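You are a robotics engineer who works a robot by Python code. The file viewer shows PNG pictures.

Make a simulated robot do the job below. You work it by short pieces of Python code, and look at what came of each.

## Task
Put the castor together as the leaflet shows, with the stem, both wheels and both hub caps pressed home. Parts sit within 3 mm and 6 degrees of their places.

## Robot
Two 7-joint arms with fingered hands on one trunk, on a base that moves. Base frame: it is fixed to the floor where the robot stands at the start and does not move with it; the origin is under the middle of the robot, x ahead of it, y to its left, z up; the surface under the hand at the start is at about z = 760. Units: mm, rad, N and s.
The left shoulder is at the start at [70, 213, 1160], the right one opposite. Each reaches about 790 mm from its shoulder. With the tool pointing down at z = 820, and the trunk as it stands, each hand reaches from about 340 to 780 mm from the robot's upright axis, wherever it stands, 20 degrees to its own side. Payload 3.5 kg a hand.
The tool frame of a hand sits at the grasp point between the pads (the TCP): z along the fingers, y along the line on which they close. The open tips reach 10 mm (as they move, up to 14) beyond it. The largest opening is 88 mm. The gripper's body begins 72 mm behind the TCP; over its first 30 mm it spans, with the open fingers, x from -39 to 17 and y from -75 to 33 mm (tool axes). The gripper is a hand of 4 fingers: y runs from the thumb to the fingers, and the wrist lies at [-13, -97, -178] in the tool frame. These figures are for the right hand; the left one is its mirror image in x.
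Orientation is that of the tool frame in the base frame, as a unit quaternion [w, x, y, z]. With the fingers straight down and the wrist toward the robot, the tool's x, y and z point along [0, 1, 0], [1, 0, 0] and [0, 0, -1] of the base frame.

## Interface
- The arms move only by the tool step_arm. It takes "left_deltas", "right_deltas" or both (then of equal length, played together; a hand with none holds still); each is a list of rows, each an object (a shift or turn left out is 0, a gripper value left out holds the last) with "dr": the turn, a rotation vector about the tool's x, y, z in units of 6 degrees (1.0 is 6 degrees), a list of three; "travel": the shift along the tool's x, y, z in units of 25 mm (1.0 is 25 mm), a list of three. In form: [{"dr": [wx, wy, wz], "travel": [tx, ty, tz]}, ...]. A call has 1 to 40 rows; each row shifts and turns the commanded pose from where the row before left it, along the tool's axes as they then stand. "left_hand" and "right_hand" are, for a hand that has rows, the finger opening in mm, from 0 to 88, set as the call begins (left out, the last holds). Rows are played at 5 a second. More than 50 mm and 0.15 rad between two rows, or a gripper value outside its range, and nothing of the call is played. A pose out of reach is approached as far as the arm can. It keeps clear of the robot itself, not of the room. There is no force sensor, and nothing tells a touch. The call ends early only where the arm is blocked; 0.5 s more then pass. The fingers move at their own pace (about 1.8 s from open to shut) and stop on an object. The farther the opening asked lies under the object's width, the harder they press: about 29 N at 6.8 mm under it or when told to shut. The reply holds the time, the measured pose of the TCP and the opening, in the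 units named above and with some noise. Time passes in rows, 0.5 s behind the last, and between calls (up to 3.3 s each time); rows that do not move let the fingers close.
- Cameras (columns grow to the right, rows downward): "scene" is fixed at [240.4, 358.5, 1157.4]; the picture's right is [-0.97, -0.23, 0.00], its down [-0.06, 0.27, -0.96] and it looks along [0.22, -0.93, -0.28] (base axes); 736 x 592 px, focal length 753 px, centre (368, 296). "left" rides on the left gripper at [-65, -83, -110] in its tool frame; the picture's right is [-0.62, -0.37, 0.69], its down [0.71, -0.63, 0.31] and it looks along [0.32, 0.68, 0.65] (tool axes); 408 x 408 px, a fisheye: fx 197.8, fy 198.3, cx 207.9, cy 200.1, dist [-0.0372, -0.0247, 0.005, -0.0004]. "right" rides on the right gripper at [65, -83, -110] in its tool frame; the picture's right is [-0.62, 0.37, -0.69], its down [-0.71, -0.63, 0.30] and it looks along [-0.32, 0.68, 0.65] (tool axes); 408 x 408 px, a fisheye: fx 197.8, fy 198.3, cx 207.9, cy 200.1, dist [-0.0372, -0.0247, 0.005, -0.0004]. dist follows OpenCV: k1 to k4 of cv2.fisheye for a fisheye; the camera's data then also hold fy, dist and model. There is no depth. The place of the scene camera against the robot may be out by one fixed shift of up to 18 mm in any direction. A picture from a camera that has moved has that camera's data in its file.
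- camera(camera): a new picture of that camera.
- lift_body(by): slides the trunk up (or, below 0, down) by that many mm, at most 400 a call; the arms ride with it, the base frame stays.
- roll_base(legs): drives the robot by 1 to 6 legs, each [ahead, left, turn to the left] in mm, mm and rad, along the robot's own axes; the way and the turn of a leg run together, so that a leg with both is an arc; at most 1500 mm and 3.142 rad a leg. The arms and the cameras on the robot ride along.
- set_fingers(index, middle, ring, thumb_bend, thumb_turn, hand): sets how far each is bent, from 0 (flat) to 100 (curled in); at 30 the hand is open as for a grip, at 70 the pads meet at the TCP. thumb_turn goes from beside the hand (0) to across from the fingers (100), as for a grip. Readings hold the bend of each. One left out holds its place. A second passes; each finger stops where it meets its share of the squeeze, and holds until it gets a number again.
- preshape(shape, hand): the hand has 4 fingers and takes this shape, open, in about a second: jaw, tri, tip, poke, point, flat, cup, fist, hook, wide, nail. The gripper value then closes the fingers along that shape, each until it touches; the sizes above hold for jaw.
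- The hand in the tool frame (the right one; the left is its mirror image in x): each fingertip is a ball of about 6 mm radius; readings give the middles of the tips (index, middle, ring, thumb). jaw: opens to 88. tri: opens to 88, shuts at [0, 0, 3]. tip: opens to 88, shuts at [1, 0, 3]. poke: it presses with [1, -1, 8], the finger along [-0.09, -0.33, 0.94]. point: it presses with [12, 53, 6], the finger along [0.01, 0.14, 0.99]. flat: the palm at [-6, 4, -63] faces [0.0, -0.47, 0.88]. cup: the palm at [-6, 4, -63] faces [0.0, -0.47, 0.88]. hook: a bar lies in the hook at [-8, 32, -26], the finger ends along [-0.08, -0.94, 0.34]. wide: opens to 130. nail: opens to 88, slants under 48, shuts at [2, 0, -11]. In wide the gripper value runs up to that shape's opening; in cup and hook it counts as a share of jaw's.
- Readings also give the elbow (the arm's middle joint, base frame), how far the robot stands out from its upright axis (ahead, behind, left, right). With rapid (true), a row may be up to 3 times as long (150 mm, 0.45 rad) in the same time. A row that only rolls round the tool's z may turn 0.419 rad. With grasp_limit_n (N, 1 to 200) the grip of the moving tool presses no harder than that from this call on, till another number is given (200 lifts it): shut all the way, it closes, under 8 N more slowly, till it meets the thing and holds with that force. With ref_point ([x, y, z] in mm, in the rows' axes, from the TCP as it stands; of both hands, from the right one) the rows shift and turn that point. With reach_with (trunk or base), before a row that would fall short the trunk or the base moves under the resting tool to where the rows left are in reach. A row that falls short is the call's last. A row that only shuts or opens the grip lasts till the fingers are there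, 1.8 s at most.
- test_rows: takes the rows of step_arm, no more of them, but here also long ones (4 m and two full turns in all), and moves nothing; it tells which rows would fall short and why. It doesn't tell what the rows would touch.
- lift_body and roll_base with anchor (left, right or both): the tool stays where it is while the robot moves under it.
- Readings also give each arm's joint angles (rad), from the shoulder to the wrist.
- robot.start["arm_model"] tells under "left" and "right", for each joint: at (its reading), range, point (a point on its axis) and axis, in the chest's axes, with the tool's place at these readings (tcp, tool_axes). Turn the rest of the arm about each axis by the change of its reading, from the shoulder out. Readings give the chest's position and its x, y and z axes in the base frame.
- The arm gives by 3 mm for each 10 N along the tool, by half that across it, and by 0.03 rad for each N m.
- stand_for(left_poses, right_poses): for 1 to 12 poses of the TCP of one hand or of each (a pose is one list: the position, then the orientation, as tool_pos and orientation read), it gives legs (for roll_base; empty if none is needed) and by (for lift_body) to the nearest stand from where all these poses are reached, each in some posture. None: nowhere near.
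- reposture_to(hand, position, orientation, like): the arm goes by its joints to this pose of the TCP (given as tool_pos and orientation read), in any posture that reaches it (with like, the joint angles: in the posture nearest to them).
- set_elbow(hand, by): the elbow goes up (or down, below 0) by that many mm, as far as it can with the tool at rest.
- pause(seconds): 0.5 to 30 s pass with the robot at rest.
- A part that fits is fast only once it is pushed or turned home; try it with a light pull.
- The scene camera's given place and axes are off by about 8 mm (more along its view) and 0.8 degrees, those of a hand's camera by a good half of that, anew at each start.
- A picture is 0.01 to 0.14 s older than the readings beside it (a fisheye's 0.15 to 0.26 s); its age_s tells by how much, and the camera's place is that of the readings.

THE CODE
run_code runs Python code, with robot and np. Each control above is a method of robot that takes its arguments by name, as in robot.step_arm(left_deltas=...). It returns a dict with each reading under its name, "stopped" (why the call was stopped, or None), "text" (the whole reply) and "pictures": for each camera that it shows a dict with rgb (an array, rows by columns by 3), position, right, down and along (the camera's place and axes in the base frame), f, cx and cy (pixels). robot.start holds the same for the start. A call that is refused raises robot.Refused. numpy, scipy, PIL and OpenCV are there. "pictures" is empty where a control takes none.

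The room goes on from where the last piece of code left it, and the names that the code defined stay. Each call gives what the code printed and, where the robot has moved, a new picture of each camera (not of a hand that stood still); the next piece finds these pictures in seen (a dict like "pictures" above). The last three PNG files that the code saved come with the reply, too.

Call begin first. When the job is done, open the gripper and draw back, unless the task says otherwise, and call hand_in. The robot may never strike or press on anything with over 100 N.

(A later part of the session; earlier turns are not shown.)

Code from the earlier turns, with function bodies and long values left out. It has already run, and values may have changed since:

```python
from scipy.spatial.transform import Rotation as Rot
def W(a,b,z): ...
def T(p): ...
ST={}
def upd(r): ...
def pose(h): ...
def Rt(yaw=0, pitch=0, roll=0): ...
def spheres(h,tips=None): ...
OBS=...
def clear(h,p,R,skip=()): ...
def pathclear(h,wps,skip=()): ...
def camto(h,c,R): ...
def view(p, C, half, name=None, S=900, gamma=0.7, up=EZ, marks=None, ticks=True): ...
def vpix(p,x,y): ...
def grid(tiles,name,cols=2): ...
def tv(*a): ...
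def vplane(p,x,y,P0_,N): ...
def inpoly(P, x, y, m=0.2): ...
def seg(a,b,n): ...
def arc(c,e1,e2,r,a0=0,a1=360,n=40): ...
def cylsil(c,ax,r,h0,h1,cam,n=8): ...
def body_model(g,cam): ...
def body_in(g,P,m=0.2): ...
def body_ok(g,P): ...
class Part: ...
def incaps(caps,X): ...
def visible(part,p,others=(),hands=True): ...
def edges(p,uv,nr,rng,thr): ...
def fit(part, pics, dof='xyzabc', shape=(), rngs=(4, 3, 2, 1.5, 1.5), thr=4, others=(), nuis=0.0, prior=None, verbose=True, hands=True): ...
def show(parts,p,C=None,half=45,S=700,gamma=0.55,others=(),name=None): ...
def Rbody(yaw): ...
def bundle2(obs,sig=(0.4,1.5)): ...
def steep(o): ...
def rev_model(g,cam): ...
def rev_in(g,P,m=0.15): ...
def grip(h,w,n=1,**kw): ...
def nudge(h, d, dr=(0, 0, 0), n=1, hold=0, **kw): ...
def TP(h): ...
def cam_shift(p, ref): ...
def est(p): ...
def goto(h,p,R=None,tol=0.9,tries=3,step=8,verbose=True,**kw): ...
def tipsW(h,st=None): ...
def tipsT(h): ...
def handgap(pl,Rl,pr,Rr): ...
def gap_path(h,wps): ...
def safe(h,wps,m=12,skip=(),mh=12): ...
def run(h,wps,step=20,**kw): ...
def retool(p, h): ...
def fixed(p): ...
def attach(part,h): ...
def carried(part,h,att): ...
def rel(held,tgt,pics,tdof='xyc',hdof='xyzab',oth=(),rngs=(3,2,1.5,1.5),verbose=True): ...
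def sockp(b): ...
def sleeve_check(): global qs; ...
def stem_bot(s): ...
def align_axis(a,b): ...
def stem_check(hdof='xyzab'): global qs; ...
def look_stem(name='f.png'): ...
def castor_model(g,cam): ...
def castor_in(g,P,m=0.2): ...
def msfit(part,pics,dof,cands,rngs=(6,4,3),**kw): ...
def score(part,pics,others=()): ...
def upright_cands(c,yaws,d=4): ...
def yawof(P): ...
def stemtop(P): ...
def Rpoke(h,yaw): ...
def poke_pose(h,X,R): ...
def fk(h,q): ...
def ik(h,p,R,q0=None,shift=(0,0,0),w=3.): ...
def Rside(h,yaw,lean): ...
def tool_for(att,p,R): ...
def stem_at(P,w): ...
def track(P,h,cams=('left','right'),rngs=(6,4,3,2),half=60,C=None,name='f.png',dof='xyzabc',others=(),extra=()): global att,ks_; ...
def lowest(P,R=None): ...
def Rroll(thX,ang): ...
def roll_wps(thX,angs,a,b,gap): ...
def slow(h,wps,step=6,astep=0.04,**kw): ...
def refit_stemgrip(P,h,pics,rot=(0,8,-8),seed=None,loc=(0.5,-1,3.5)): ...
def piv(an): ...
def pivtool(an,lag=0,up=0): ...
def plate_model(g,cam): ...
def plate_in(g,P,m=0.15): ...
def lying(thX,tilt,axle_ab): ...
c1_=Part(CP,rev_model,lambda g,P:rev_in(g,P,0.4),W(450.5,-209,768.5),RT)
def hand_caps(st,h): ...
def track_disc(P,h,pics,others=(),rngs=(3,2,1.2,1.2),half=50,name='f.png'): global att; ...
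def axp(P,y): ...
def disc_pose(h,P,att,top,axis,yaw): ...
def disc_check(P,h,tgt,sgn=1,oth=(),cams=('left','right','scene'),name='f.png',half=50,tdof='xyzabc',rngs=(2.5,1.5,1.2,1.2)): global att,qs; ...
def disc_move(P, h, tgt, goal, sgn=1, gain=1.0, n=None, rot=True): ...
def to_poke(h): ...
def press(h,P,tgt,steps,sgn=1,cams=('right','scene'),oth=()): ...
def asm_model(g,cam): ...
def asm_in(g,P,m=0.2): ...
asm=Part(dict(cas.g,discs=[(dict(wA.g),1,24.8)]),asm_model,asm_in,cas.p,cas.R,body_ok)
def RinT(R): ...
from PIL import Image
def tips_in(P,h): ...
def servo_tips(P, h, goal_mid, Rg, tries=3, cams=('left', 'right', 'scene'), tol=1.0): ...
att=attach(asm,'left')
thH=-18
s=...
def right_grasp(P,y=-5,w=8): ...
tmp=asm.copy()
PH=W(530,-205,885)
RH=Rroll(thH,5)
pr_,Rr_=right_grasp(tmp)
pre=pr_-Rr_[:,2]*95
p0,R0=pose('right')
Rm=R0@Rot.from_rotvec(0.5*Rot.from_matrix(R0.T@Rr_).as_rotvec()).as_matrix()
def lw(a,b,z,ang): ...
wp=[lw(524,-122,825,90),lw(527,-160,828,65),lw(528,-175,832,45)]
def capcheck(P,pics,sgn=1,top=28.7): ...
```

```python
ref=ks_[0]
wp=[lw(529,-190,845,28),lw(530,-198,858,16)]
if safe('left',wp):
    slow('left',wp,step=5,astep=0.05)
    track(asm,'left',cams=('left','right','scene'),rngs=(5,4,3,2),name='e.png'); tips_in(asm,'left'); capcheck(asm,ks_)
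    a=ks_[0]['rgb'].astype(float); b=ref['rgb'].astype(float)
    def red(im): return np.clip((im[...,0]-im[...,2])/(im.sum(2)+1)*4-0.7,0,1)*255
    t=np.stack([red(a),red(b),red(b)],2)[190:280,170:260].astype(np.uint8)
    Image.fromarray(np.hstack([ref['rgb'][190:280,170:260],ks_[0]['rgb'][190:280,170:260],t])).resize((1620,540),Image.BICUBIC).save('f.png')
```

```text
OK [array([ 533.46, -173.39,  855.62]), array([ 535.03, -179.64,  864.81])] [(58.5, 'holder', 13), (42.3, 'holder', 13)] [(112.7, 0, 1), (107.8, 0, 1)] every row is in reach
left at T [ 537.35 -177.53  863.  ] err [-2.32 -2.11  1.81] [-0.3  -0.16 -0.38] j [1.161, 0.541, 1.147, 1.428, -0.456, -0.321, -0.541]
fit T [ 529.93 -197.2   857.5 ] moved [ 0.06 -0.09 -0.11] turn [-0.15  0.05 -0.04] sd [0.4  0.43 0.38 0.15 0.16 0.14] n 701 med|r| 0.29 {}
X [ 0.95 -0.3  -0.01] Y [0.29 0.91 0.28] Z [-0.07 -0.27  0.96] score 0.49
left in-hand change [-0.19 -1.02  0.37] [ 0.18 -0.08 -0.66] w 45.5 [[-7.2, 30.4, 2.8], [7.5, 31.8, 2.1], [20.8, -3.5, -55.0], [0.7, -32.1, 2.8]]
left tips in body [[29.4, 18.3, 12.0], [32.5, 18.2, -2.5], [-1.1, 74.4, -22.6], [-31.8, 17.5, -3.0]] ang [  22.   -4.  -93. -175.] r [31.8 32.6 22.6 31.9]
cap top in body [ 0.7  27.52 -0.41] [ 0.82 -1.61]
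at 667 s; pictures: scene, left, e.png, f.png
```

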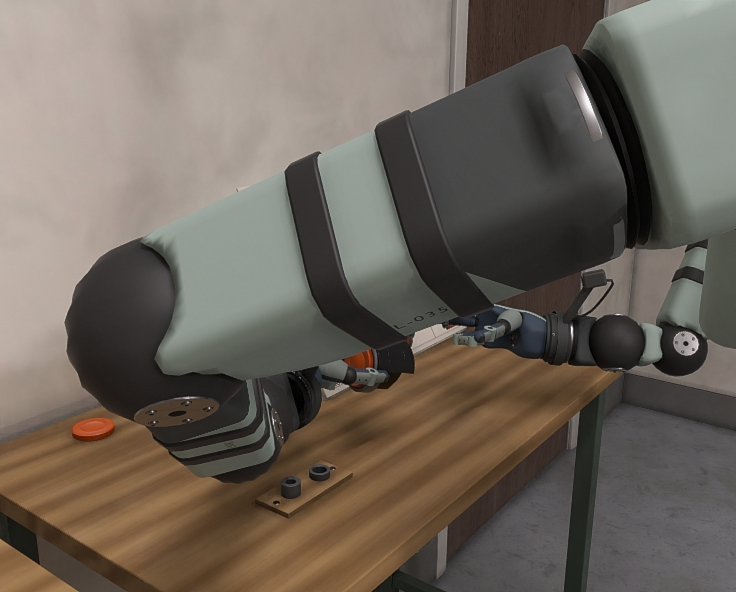

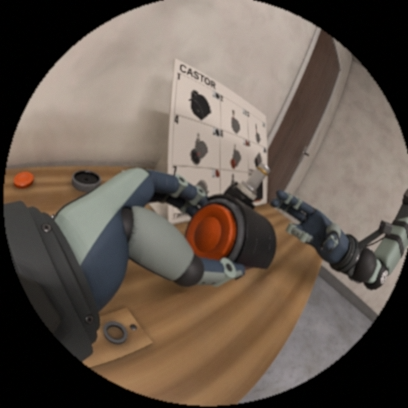

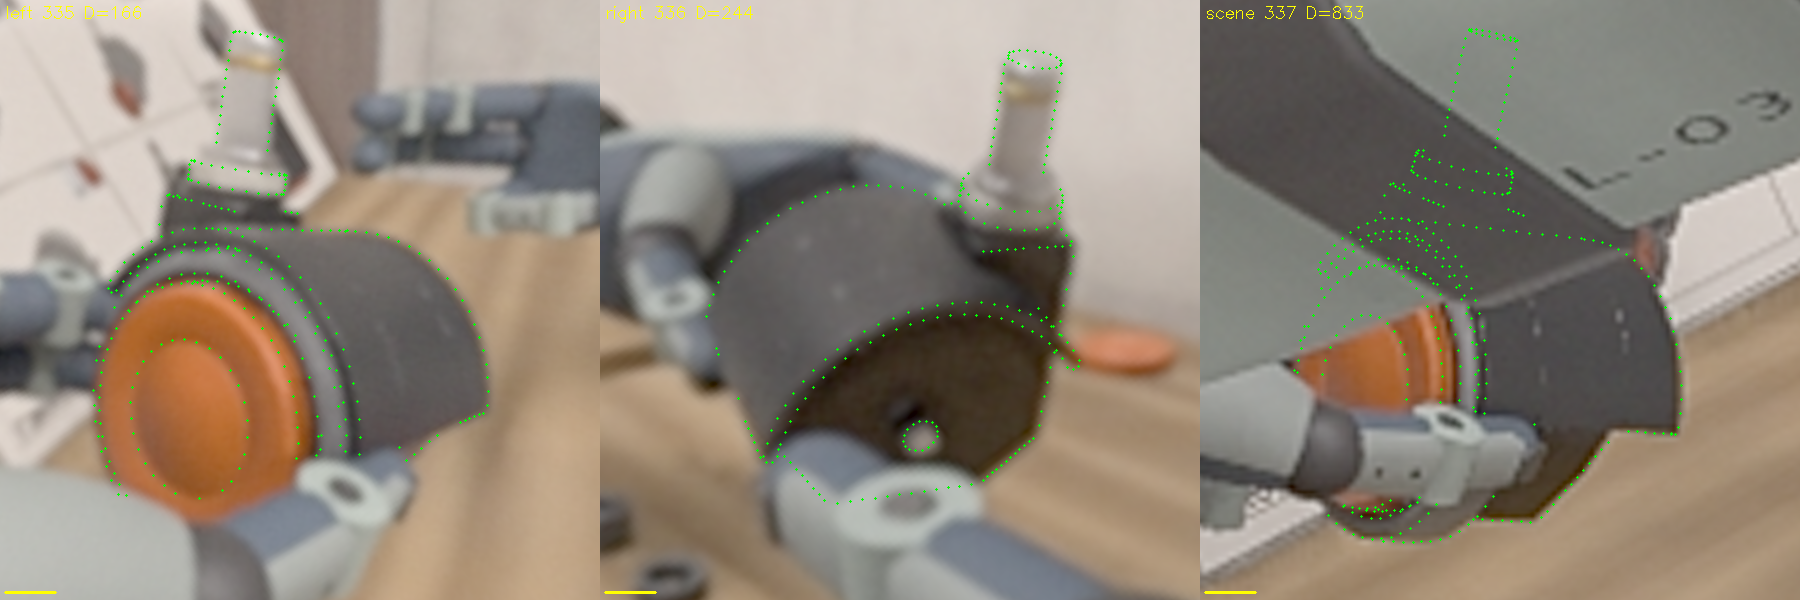

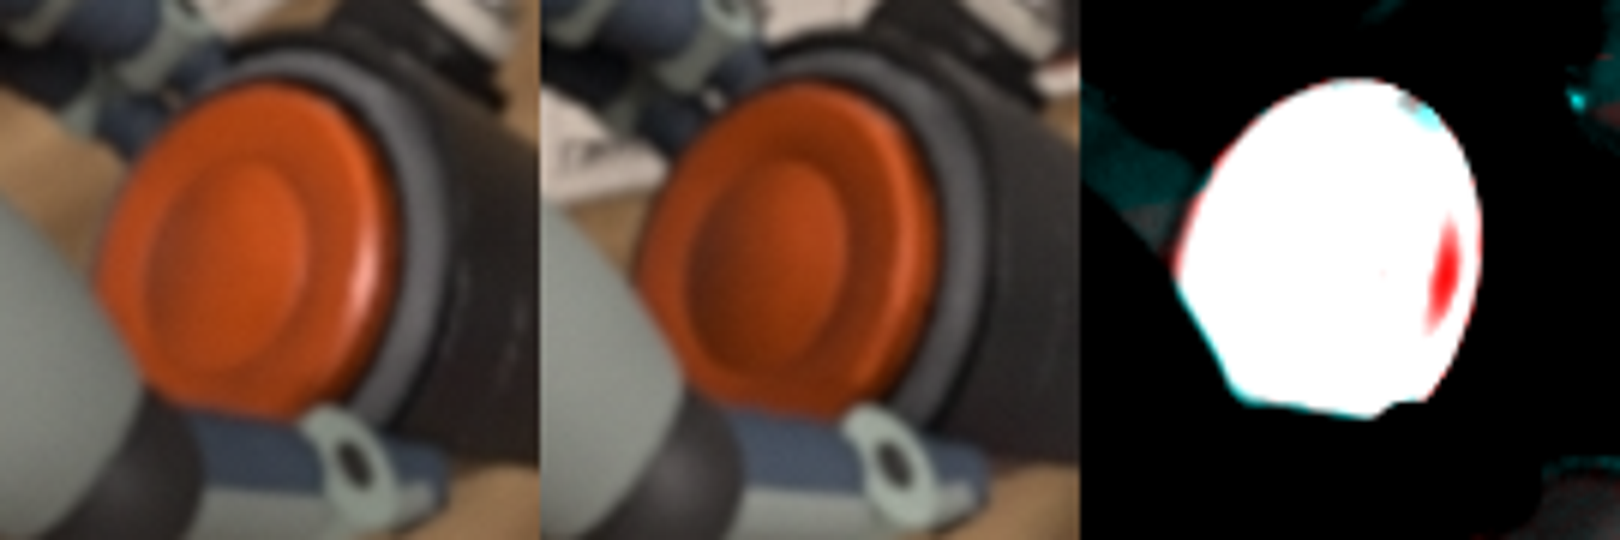

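```python
wp=[lw(530,-205,885,5)]
if safe('left',wp):
    slow('left',wp,step=5,astep=0.04)
    track(asm,'left',cams=('left','right'),rngs=(5,4,3,2),name='e.png'); tips_in(asm,'left')
    pr_,Rr_=right_grasp(asm); wp=[(pr_-Rr_[:,2]*38,Rr_)]
    if safe('right',wp):
        slow('right',wp,step=8)
        track(asm,'left',cams=('left','right'),rngs=(4,3,2),half=75); tips_in(asm,'left'); tips_in(asm,'right')
```

```text
OK [array([ 536.33, -185.68,  888.01])] [(41.3, 'holder', 13)] [(104.9, 1, 1)] every row is in reach
left at T [ 536.42 -184.25  886.7 ] err [-0.09 -1.44  1.31] [-0.02 -0.1   0.26] j [1.063, 0.508, 1.236, 1.354, -0.569, -0.435, -0.438]
fit T [ 530.34 -204.13  884.78] moved [ 0.02  0.09 -0.09] turn [-0.   -0.08 -0.09] sd [0.39 0.41 0.38 0.16 0.16 0.16] n 533 med|r| 0.28 {}
X [ 0.95 -0.31  0.  ] Y [0.31 0.95 0.08] Z [-0.03 -0.08  1.  ] score 0.60
left in-hand change [-0.95  0.48  0.27] [ 0.01 -0.17  0.39] w 45.5 [[-7.2, 30.4, 2.8], [7.5, 31.8, 2.1], [20.8, -3.5, -55.0], [0.7, -32.1, 2.8]]
left tips in body [[29.1, 18.5, 10.8], [32.1, 18.5, -3.7], [-1.6, 74.7, -23.4], [-32.2, 17.7, -3.7]] ang [  20.   -7.  -94. -173.] r [31.1 32.3 23.4 32.4]
OK [array([ 515.04, -248.08,  889.19])] [(49.4, 'table', 13)] [(49.9, 1, 1)] every row is in reach
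right at T [ 514.98 -247.7   889.8 ] err [ 0.06 -0.38 -0.61] [-0.35 -0.1  -0.16] j [1.012, 0.89, 0.904, 1.803, -1.197, 0.065, -0.508]
fit T [ 529.82 -203.75  885.16] moved [-0.15 -0.73 -0.07] turn [ 0.08 -0.14 -0.02] sd [0.36 0.39 0.36 0.14 0.15 0.15] n 523 med|r| 0.30 {}
X [ 0.95 -0.32  0.01] Y [0.31 0.95 0.08] Z [-0.03 -0.08  1.  ] score 0.59
left in-hand change [-0.43 -0.51  0.01] [ 0.1  -0.11  0.04] w 45.5 [[-7.2, 30.4, 2.8], [7.5, 31.8, 2.1], [20.8, -3.5, -55.0], [0.7, -32.1, 2.8]]
left tips in body [[29.7, 18.5, 10.5], [32.6, 18.5, -4.0], [-1.2, 74.7, -23.6], [-31.6, 17.7, -4.0]] ang [  19.   -7.  -93. -173.] r [31.4 32.9 23.6 31.9]
right tips in body [[48.0, -43.0, 14.9], [47.7, -43.1, 1.1], [-6.6, -93.3, -13.6], [-48.8, -45.0, 8.7]] ang [  17.    1. -116.  170.] r [50.3 47.7 15.1 49.6]
at 671 s; pictures: scene, right, left, e.png, f.png
```

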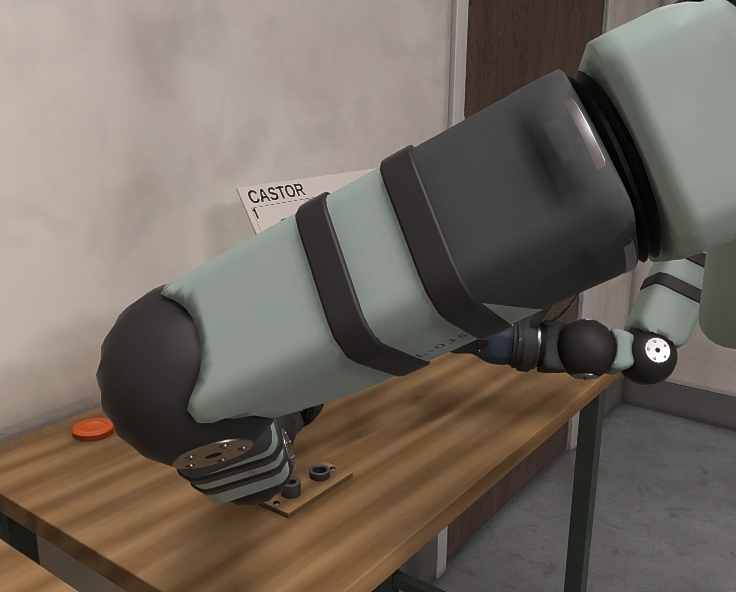

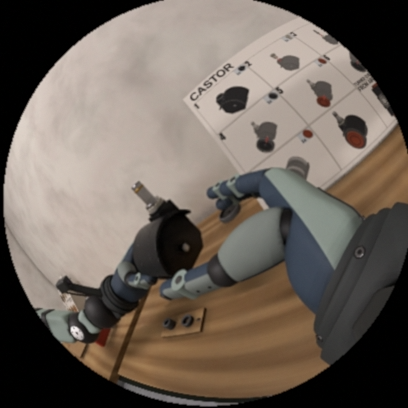

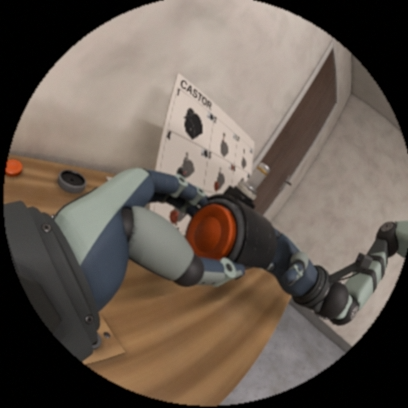

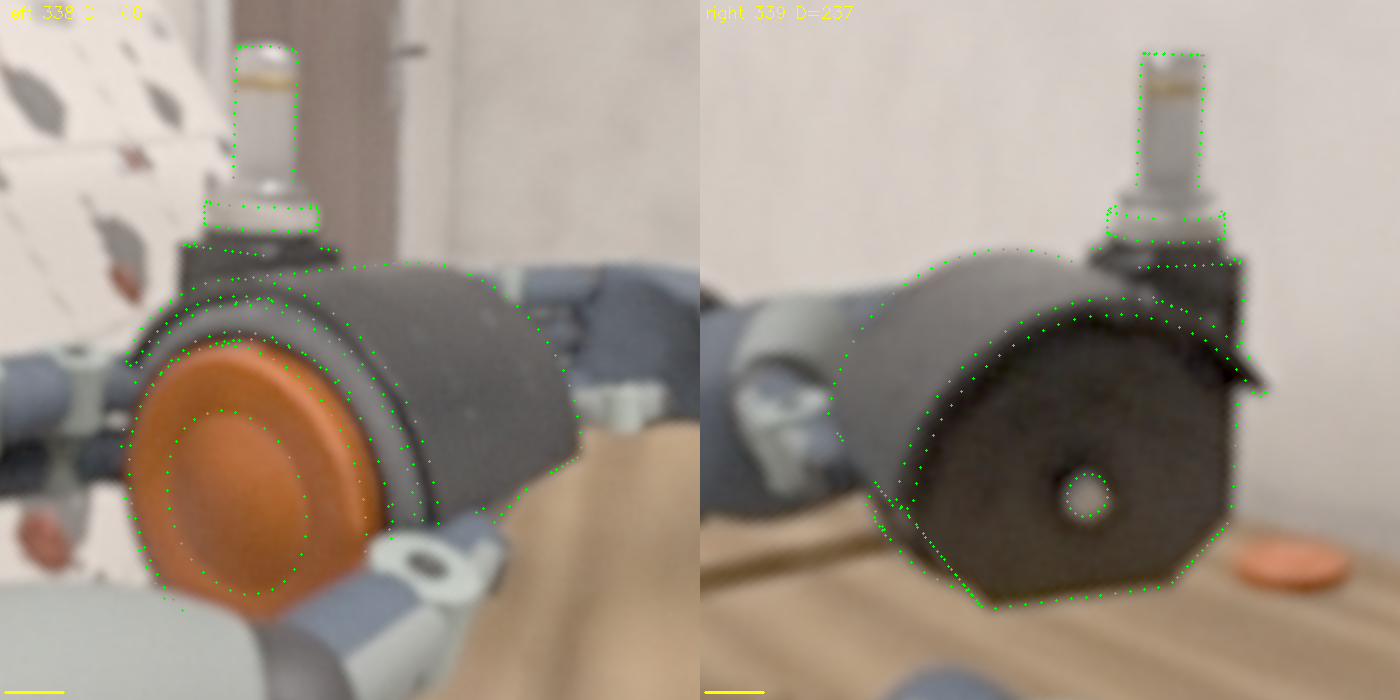

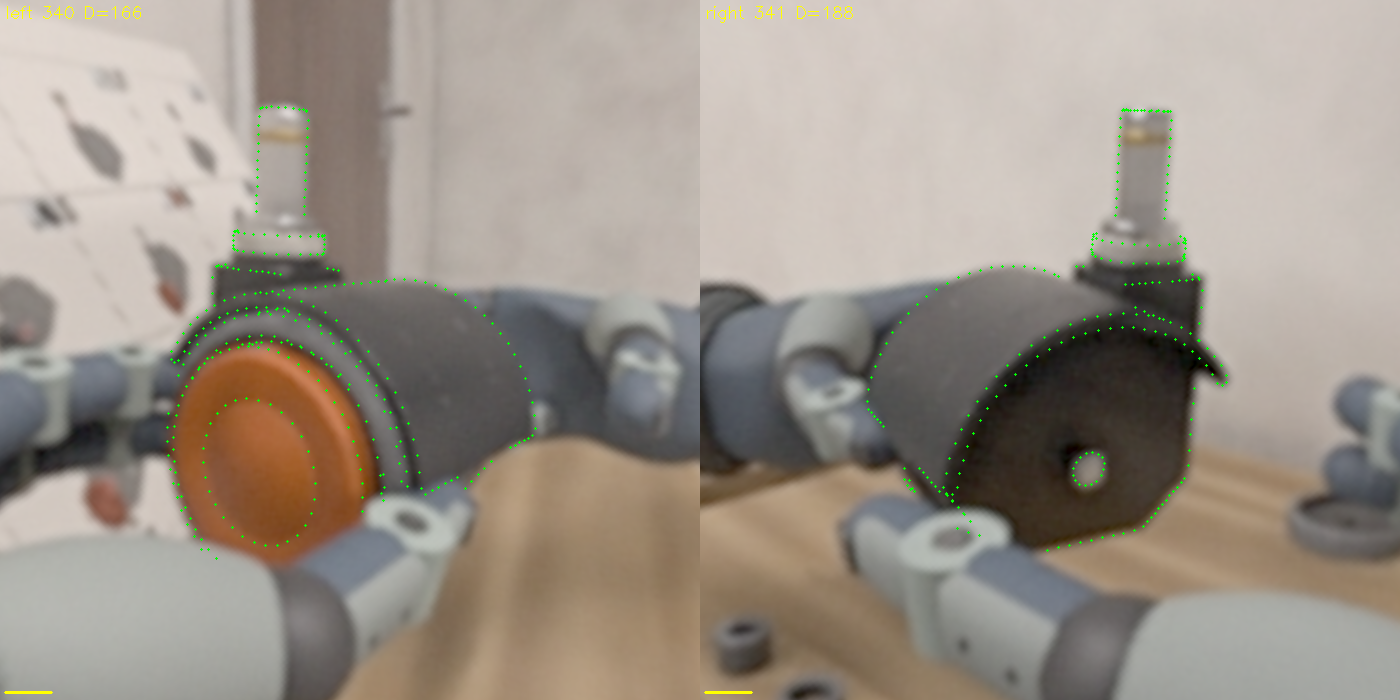

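```python
pr_,Rr_=right_grasp(asm,y=-3.5,w=8.5)
slow('right',[(pr_,Rr_)],step=4)
track(asm,'left',cams=('left','right'),rngs=(4,3,2),half=75); tips_in(asm,'left'); X=tips_in(asm,'right')
```

```text
right at T [ 525.95 -209.99  893.2 ] err [ 0.88 -0.36  0.19] [-0.01  0.27 -0.35] j [1.021, 0.791, 0.934, 1.794, -1.178, 0.157, -0.55]
fit T [ 529.88 -203.35  885.07] moved [-0.07 -0.29  0.05] turn [-0.05 -0.02 -0.12] sd [0.37 0.38 0.35 0.14 0.16 0.15] n 489 med|r| 0.31 {}
X [ 0.95 -0.32  0.  ] Y [0.31 0.95 0.08] Z [-0.03 -0.08  1.  ] score 0.54
left in-hand change [ 0.09 -0.01 -0.32] [-0.01  0.01 -0.21] w 45.5 [[-7.2, 30.4, 2.8], [7.5, 31.8, 2.1], [20.8, -3.5, -55.0], [0.7, -32.1, 2.8]]
left tips in body [[29.6, 18.2, 10.7], [32.6, 18.2, -3.8], [-1.1, 74.4, -23.5], [-31.6, 17.3, -4.1]] ang [  20.   -7.  -93. -173.] r [31.5 32.8 23.6 31.9]
right tips in body [[46.5, -3.2, 15.4], [46.3, -3.4, 1.6], [-7.7, -53.8, -13.4], [-50.3, -5.5, 8.2]] ang [  18.    2. -120.  171.] r [49.  46.3 15.4 50.9]
at 674 s; pictures: scene, right, f.png
```

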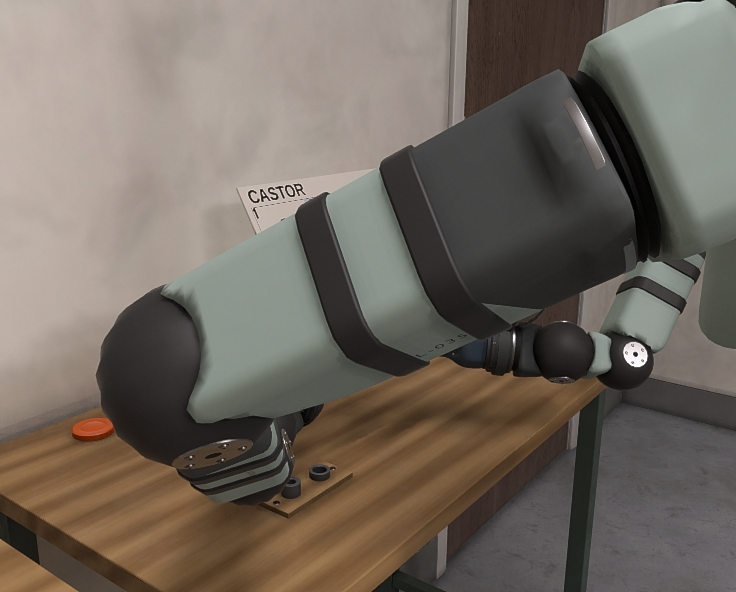

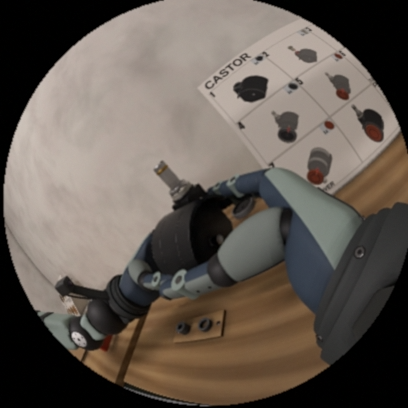

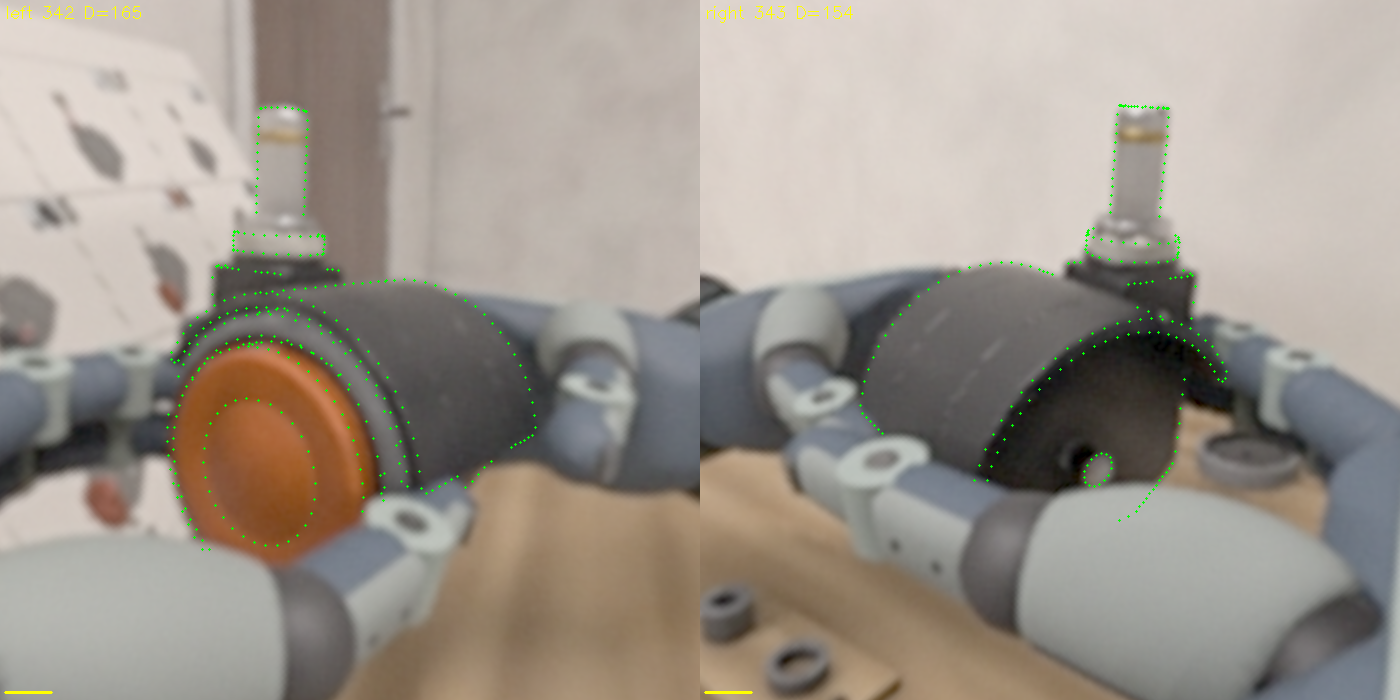

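```python
grip('right',66,n=5,grasp_limit_n=7)
track(asm,'left',cams=('left','right'),rngs=(3,2),half=60,name='e.png',C=asm.p); tips_in(asm,'left'); X=tips_in(asm,'right')
```

```text
right ask 66 width 65.1 tips [[7.1, 38.9, 2.8], [-7.2, 38.4, 3.3], [-21.6, -6.5, -47.4], [1.0, -38.2, 3.1]] [40.0, 40.0, 95.0, 40.0, 99.0]
fit T [ 529.91 -203.61  885.05] moved [-0.06 -0.43  0.  ] turn [-0.02  0.01 -0.07] sd [0.37 0.39 0.35 0.14 0.16 0.15] n 467 med|r| 0.31 {}
X [ 0.95 -0.31  0.  ] Y [0.31 0.95 0.08] Z [-0.03 -0.08  1.  ] score 0.57
left in-hand change [0.03 0.1  0.24] [-0.06 -0.1   0.01] w 45.5 [[-7.2, 30.4, 2.8], [7.5, 31.8, 2.1], [20.8, -3.5, -55.0], [0.7, -32.1, 2.8]]
left tips in body [[29.5, 18.4, 10.7], [32.5, 18.4, -3.8], [-1.2, 74.7, -23.4], [-31.7, 17.6, -4.0]] ang [  20.   -7.  -93. -173.] r [31.4 32.8 23.4 32. ]
right tips in body [[39.0, -2.6, 16.0], [36.6, -2.5, 1.5], [-7.8, -53.5, -13.4], [-40.0, -3.3, 9.3]] ang [  22.    2. -120.  167.] r [42.1 36.7 15.5 41.1]
at 676 s; pictures: scene, right, e.png
```

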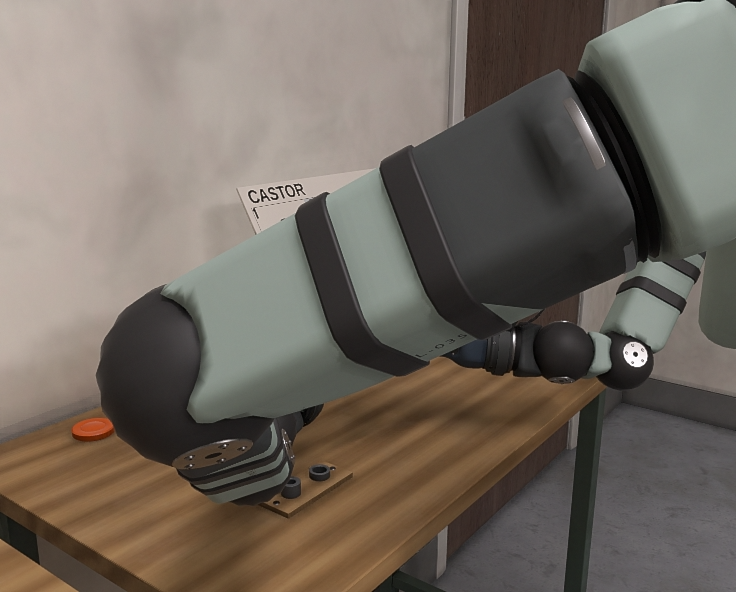

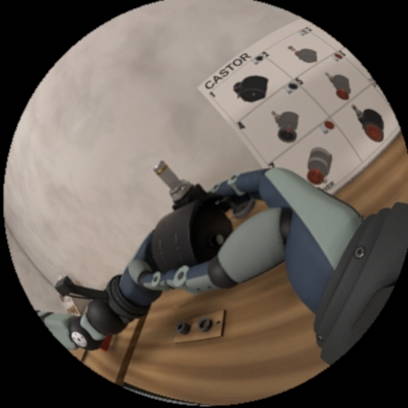

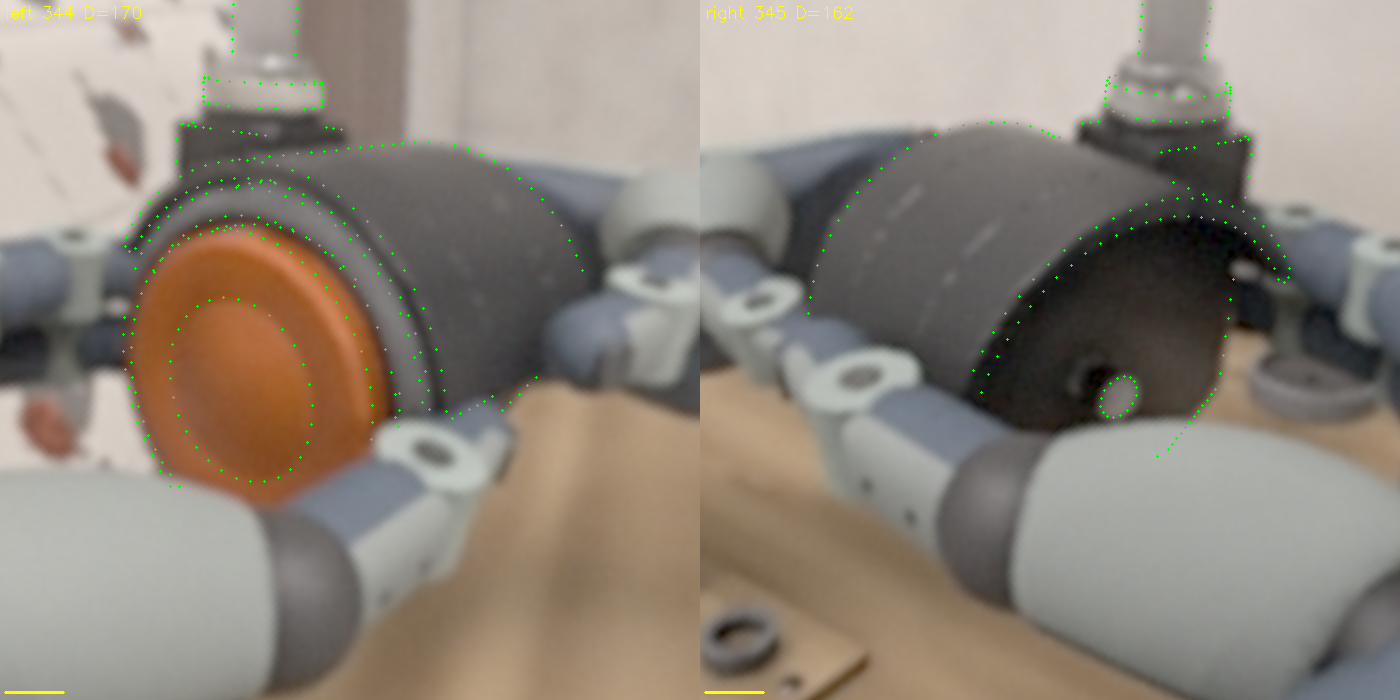

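```python
grip('right',52,n=8,grasp_limit_n=7); tips_in(asm,'right')
grip('right',47,n=4,grasp_limit_n=15); tips_in(asm,'right')
grip('right',44,n=4,grasp_limit_n=22)
track(asm,'left',cams=('left','right'),rngs=(3,2),half=60,name='e.png',C=asm.p); tips_in(asm,'left'); X=tips_in(asm,'right')
```

```text
right ask 52 width 60.8 tips [[6.8, 36.7, 3.3], [-7.4, 37.0, 2.4], [-20.6, -3.5, -55.2], [0.4, -36.2, 3.5]] [41.0, 41.0, 100.0, 43.0, 99.0]
right tips in body [[35.0, -2.8, 15.4], [35.4, -3.7, 1.2], [-4.9, -61.3, -12.4], [-37.8, -2.7, 8.5]] ang [  24.    2. -111.  167.] r [38.3 35.4 13.3 38.8]
right ask 47 width 60.6 tips [[6.6, 36.9, 4.1], [-7.4, 37.0, 2.4], [-20.1, -2.6, -55.1], [-0.6, -34.8, 3.5]] [42.0, 42.0, 100.0, 44.0, 99.0]
right tips in body [[35.3, -2.0, 15.4], [35.5, -3.7, 1.3], [-3.9, -61.3, -11.8], [-36.4, -2.8, 7.6]] ang [  24.    2. -108.  168.] r [38.5 35.5 12.4 37.2]
right ask 44 width 56.7 tips [[7.7, 36.3, 2.6], [-7.4, 37.0, 2.4], [-20.1, -2.6, -55.1], [1.2, -35.5, 3.7]] [42.0, 42.0, 100.0, 48.0, 99.0]
fit T [ 530.06 -203.31  884.73] moved [ 0.06 -0.26  0.03] turn [-0.06  0.03 -0.04] sd [0.37 0.39 0.35 0.14 0.16 0.15] n 481 med|r| 0.31 {}
X [ 0.95 -0.31  0.02] Y [0.31 0.95 0.08] Z [-0.04 -0.07  1.  ] score 0.58
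left in-hand change [ 0.21 -0.03 -0.18] [-0.12  0.23  0.81] w 45.5 [[-7.8, 31.6, 3.4], [8.1, 32.1, 3.6], [20.8, -3.5, -55.0], [-0.3, -33.3, 3.3]]
left tips in body [[30.9, 17.6, 11.2], [32.9, 16.6, -4.6], [-1.3, 74.4, -23.4], [-33.0, 17.1, -2.5]] ang [  20.   -8.  -93. -176.] r [32.8 33.2 23.5 33.1]
right tips in body [[34.7, -3.8, 15.4], [35.3, -4.2, 1.2], [-4.6, -61.6, -11.1], [-37.1, -2.7, 10.4]] ang [  24.    2. -112.  164.] r [38.  35.3 12.  38.5]
at 681 s; pictures: scene, right, e.png
```

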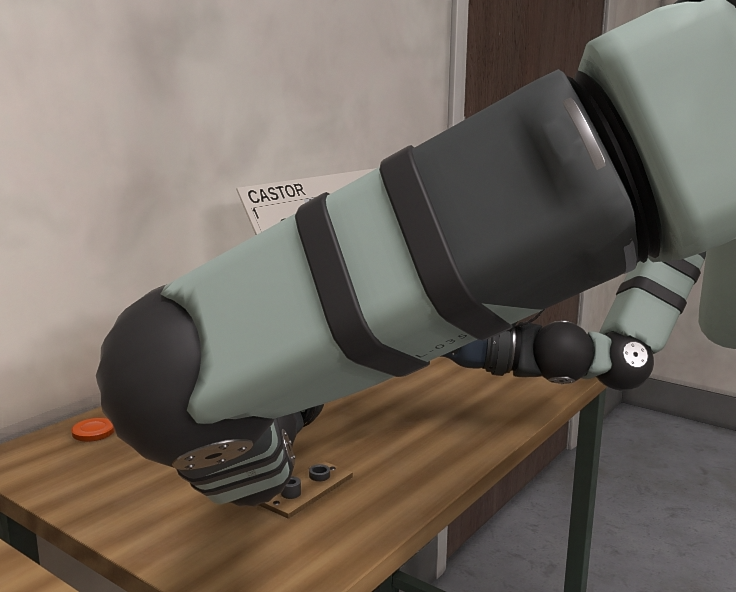

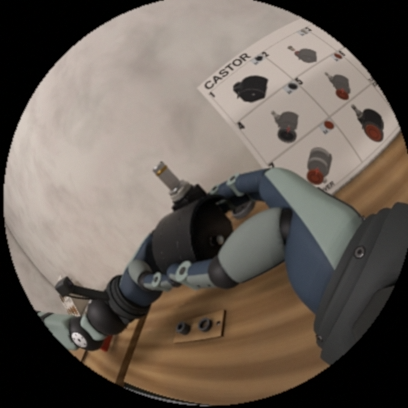

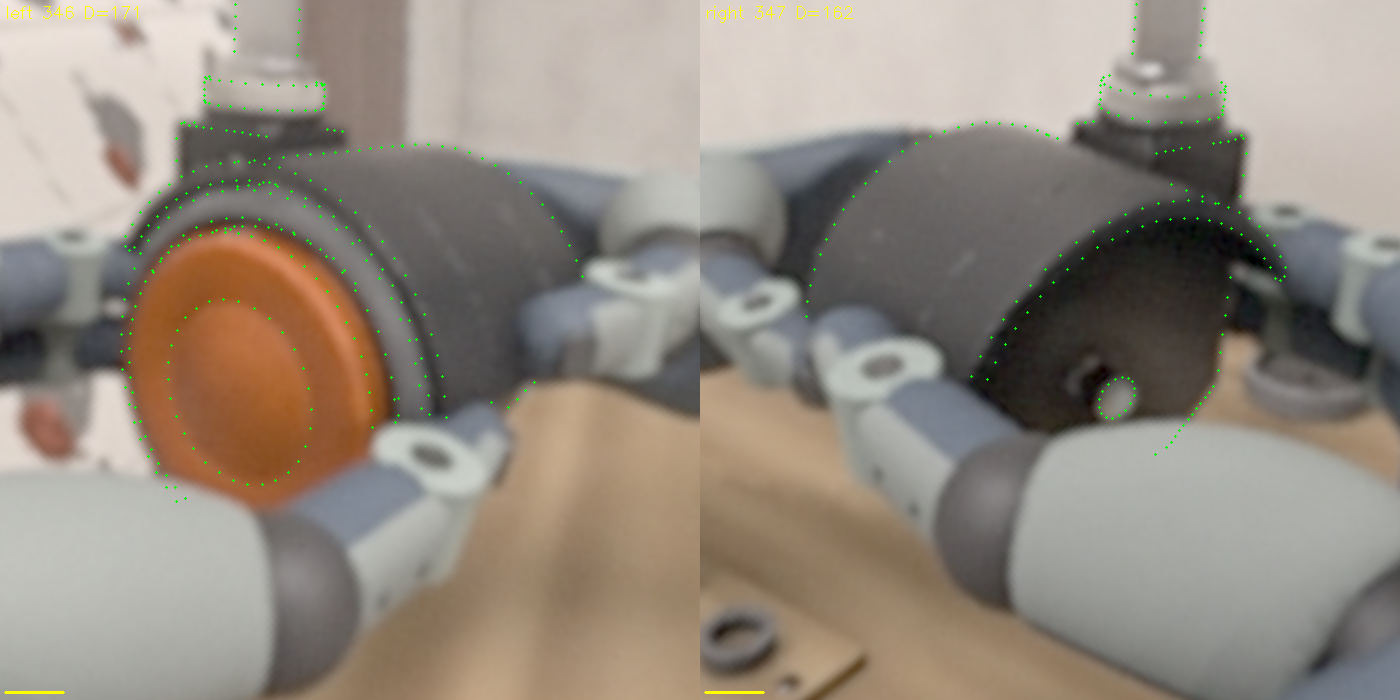

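```python
att=attach(asm,'right')
grip('left',48,n=3,grasp_limit_n=8); grip('left',60,n=4)
track(asm,'right',cams=('left','right'),rngs=(4,3,2),half=60,name='e.png',C=asm.p); tips_in(asm,'left'); X=tips_in(asm,'right')
upd(robot.pause(seconds=2.5))
track(asm,'right',cams=('left','right'),rngs=(4,3,2),half=60,name='f.png',C=asm.p); tips_in(asm,'left'); X=tips_in(asm,'right')
```

```text
left ask 48 width 53.3 tips [[-6.2, 32.9, 3.3], [7.6, 33.6, 3.1], [21.6, -5.2, -51.1], [1.0, -33.0, 2.4]] [46.0, 45.0, 99.0, 46.0, 100.0]
left ask 60 width 59.7 tips [[-7.0, 35.2, 2.9], [8.5, 36.1, 3.3], [21.6, -5.2, -51.1], [1.1, -36.6, 1.7]] [43.0, 42.0, 99.0, 43.0, 99.0]
fit T [ 530.12 -203.8   883.75] moved [-0.11 -0.54 -0.06] turn [-0.05 -0.    0.01] sd [0.37 0.38 0.35 0.14 0.15 0.15] n 480 med|r| 0.27 {}
X [ 0.95 -0.31  0.04] Y [0.3  0.95 0.07] Z [-0.06 -0.06  1.  ] score 0.59
right in-hand change [-0.74  0.28 -0.59] [ 0.17 -0.81 -1.  ] w 56.6 [[7.0, 36.1, 3.0], [-7.4, 37.0, 2.4], [-20.1, -2.6, -55.1], [-0.2, -34.7, 2.9]]
left tips in body [[34.7, 18.1, 11.6], [36.8, 17.2, -3.7], [-3.1, 71.2, -21.9], [-38.3, 18.3, -2.4]] ang [  19.   -6.  -98. -176.] r [36.6 37.  22.1 38.3]
right tips in body [[34.5, -3.3, 15.7], [35.0, -3.7, 1.2], [-5.2, -60.9, -11.1], [-36.4, -2.9, 10.3]] ang [  24.    2. -115.  164.] r [37.9 35.1 12.3 37.9]
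fit T [ 529.97 -203.72  884.08] moved [-0.13 -0.43 -0.07] turn [-0.08  0.02 -0.06] sd [0.37 0.39 0.35 0.14 0.16 0.15] n 465 med|r| 0.28 {}
X [ 0.95 -0.31  0.03] Y [0.3  0.95 0.07] Z [-0.05 -0.06  1.  ] score 0.58
right in-hand change [ 0.32 -0.26  0.13] [0.1  0.01 0.56] w 56.3 [[7.0, 36.1, 3.0], [-7.4, 37.0, 2.4], [-20.1, -2.6, -55.1], [-0.2, -34.7, 2.9]]
left tips in body [[34.6, 18.2, 11.5], [36.9, 17.2, -3.9], [-2.9, 71.2, -22.5], [-36.1, 17.9, -2.2]] ang [  18.   -6.  -97. -177.] r [36.5 37.1 22.6 36.1]
right tips in body [[34.6, -3.5, 15.7], [35.3, -3.9, 1.2], [-5.0, -61.0, -11.5], [-36.3, -3.0, 9.6]] ang [  24.    2. -113.  165.] r [38.  35.3 12.5 37.6]
at 687 s; pictures: scene, left, e.png, f.png
```

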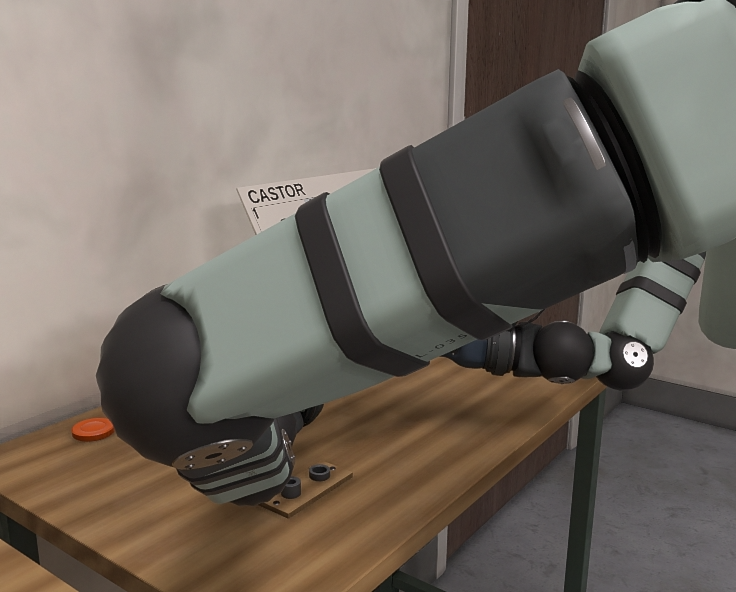

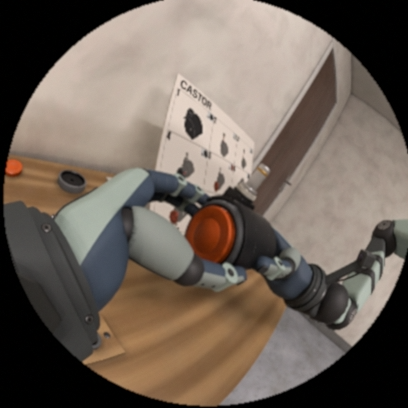

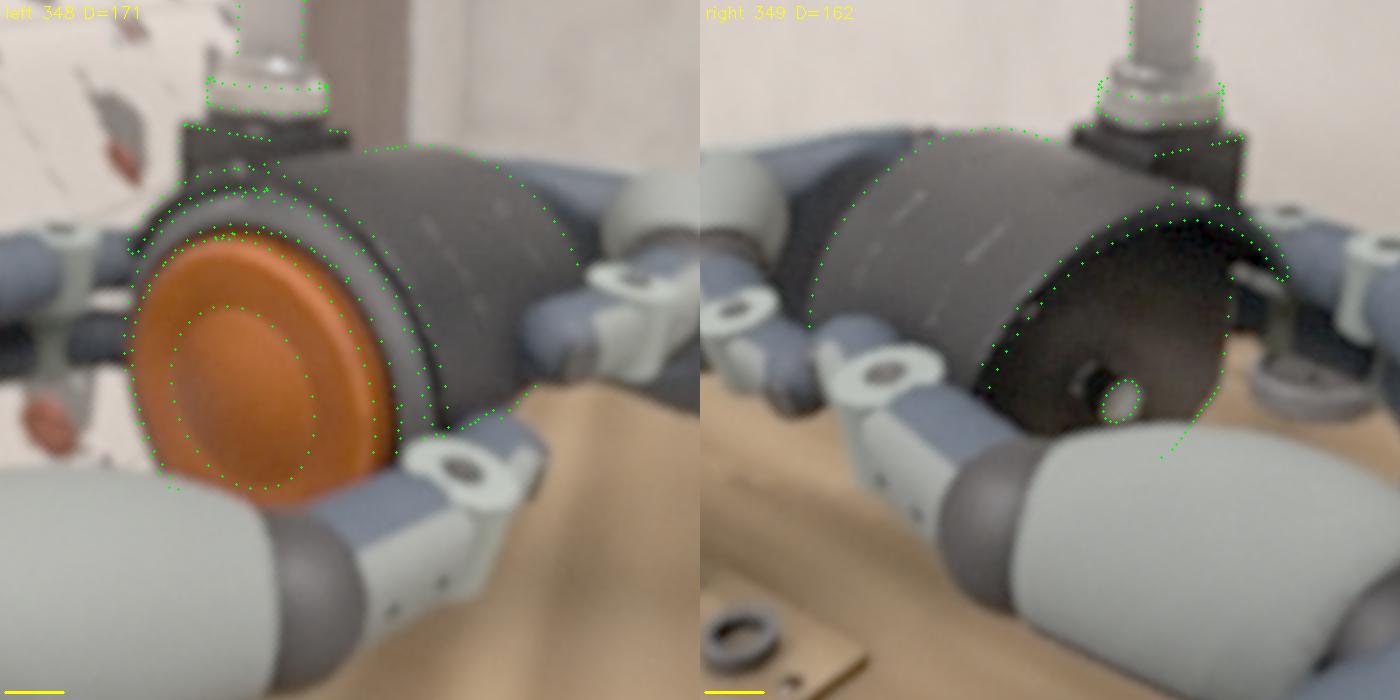

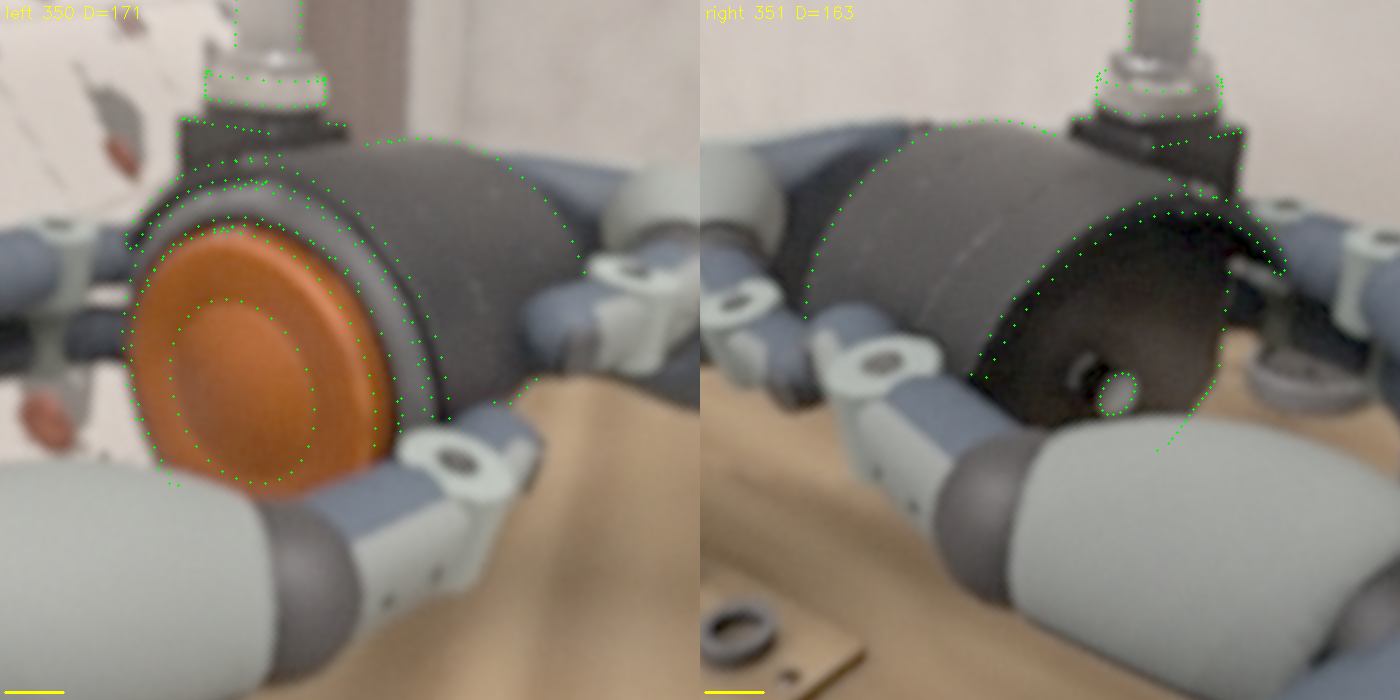

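```python
grip('left',76,n=4)
p0,R0=pose('left')
slow('left',[(p0+asm.R[:,1]*45,R0)],step=7)
p0,R0=pose('left')
v=camto('left',W(500,10,905),Rt(-55,25))
Rm=R0@Rot.from_rotvec(0.5*Rot.from_matrix(R0.T@v[1]).as_rotvec()).as_matrix()
wp=[(W(580,-100,895),Rm),v]
if safe('left',wp): run('left',wp)
track(asm,'right',cams=('left','right','scene'),rngs=(4,3,2),half=60,name='f.png',C=asm.p); X=tips_in(asm,'right')
print(ST['stands out'])
```

```text
left ask 76 width 76.3 tips [[-7.2, 43.4, 2.3], [7.3, 44.3, 3.1], [20.8, -6.0, -47.3], [0.0, -44.2, 3.7]] [36.0, 36.0, 95.0, 35.0, 98.0]
left at T [ 552.1  -142.76  891.2 ] err [-1.8   1.42 -0.86] [0. 0. 0.] j [1.054, 0.579, 1.285, 1.314, -0.546, -0.545, -0.412]
OK [array([ 580., -100.,  895.]), array([623.06, -52.42, 840.38])] [(36.5, 'table2', 14), (50.0, 'holder', 3)] [(51.0, 3, 3), (90.1, 0, 0)] every row is in reach
left at T [621.11 -53.48 839.5 ] err [1.95 1.07 0.88] [ 0.15 -0.11  0.33] w 76.3 j [1.63, 0.595, 0.738, 1.499, -0.316, -0.093, -1.506] elbow [ 363.2   231.87 1151.7 ]
fit T [ 530.14 -203.57  883.45] moved [-0.4  -0.45 -0.04] turn [0.21 0.1  0.19] sd [0.38 0.37 0.36 0.12 0.14 0.13] n 1005 med|r| 0.27 {}
X [ 0.95 -0.3   0.03] Y [0.3  0.95 0.05] Z [-0.05 -0.04  1.  ] score 0.64
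right in-hand change [-1.45  0.07 -0.9 ] [ 0.04 -1.01 -0.29] w 56.3 [[7.0, 36.1, 3.0], [-7.4, 37.0, 2.4], [-20.1, -2.6, -55.1], [-0.2, -34.7, 2.9]]
right tips in body [[34.6, -2.9, 16.9], [35.2, -3.1, 2.5], [-5.1, -59.9, -11.0], [-36.3, -2.2, 11.2]] ang [  26.    4. -115.  163.] r [38.5 35.3 12.2 38. ]
[621.0, 265.0, 440.0, 484.0]
at 695 s; pictures: scene, left, f.png
```

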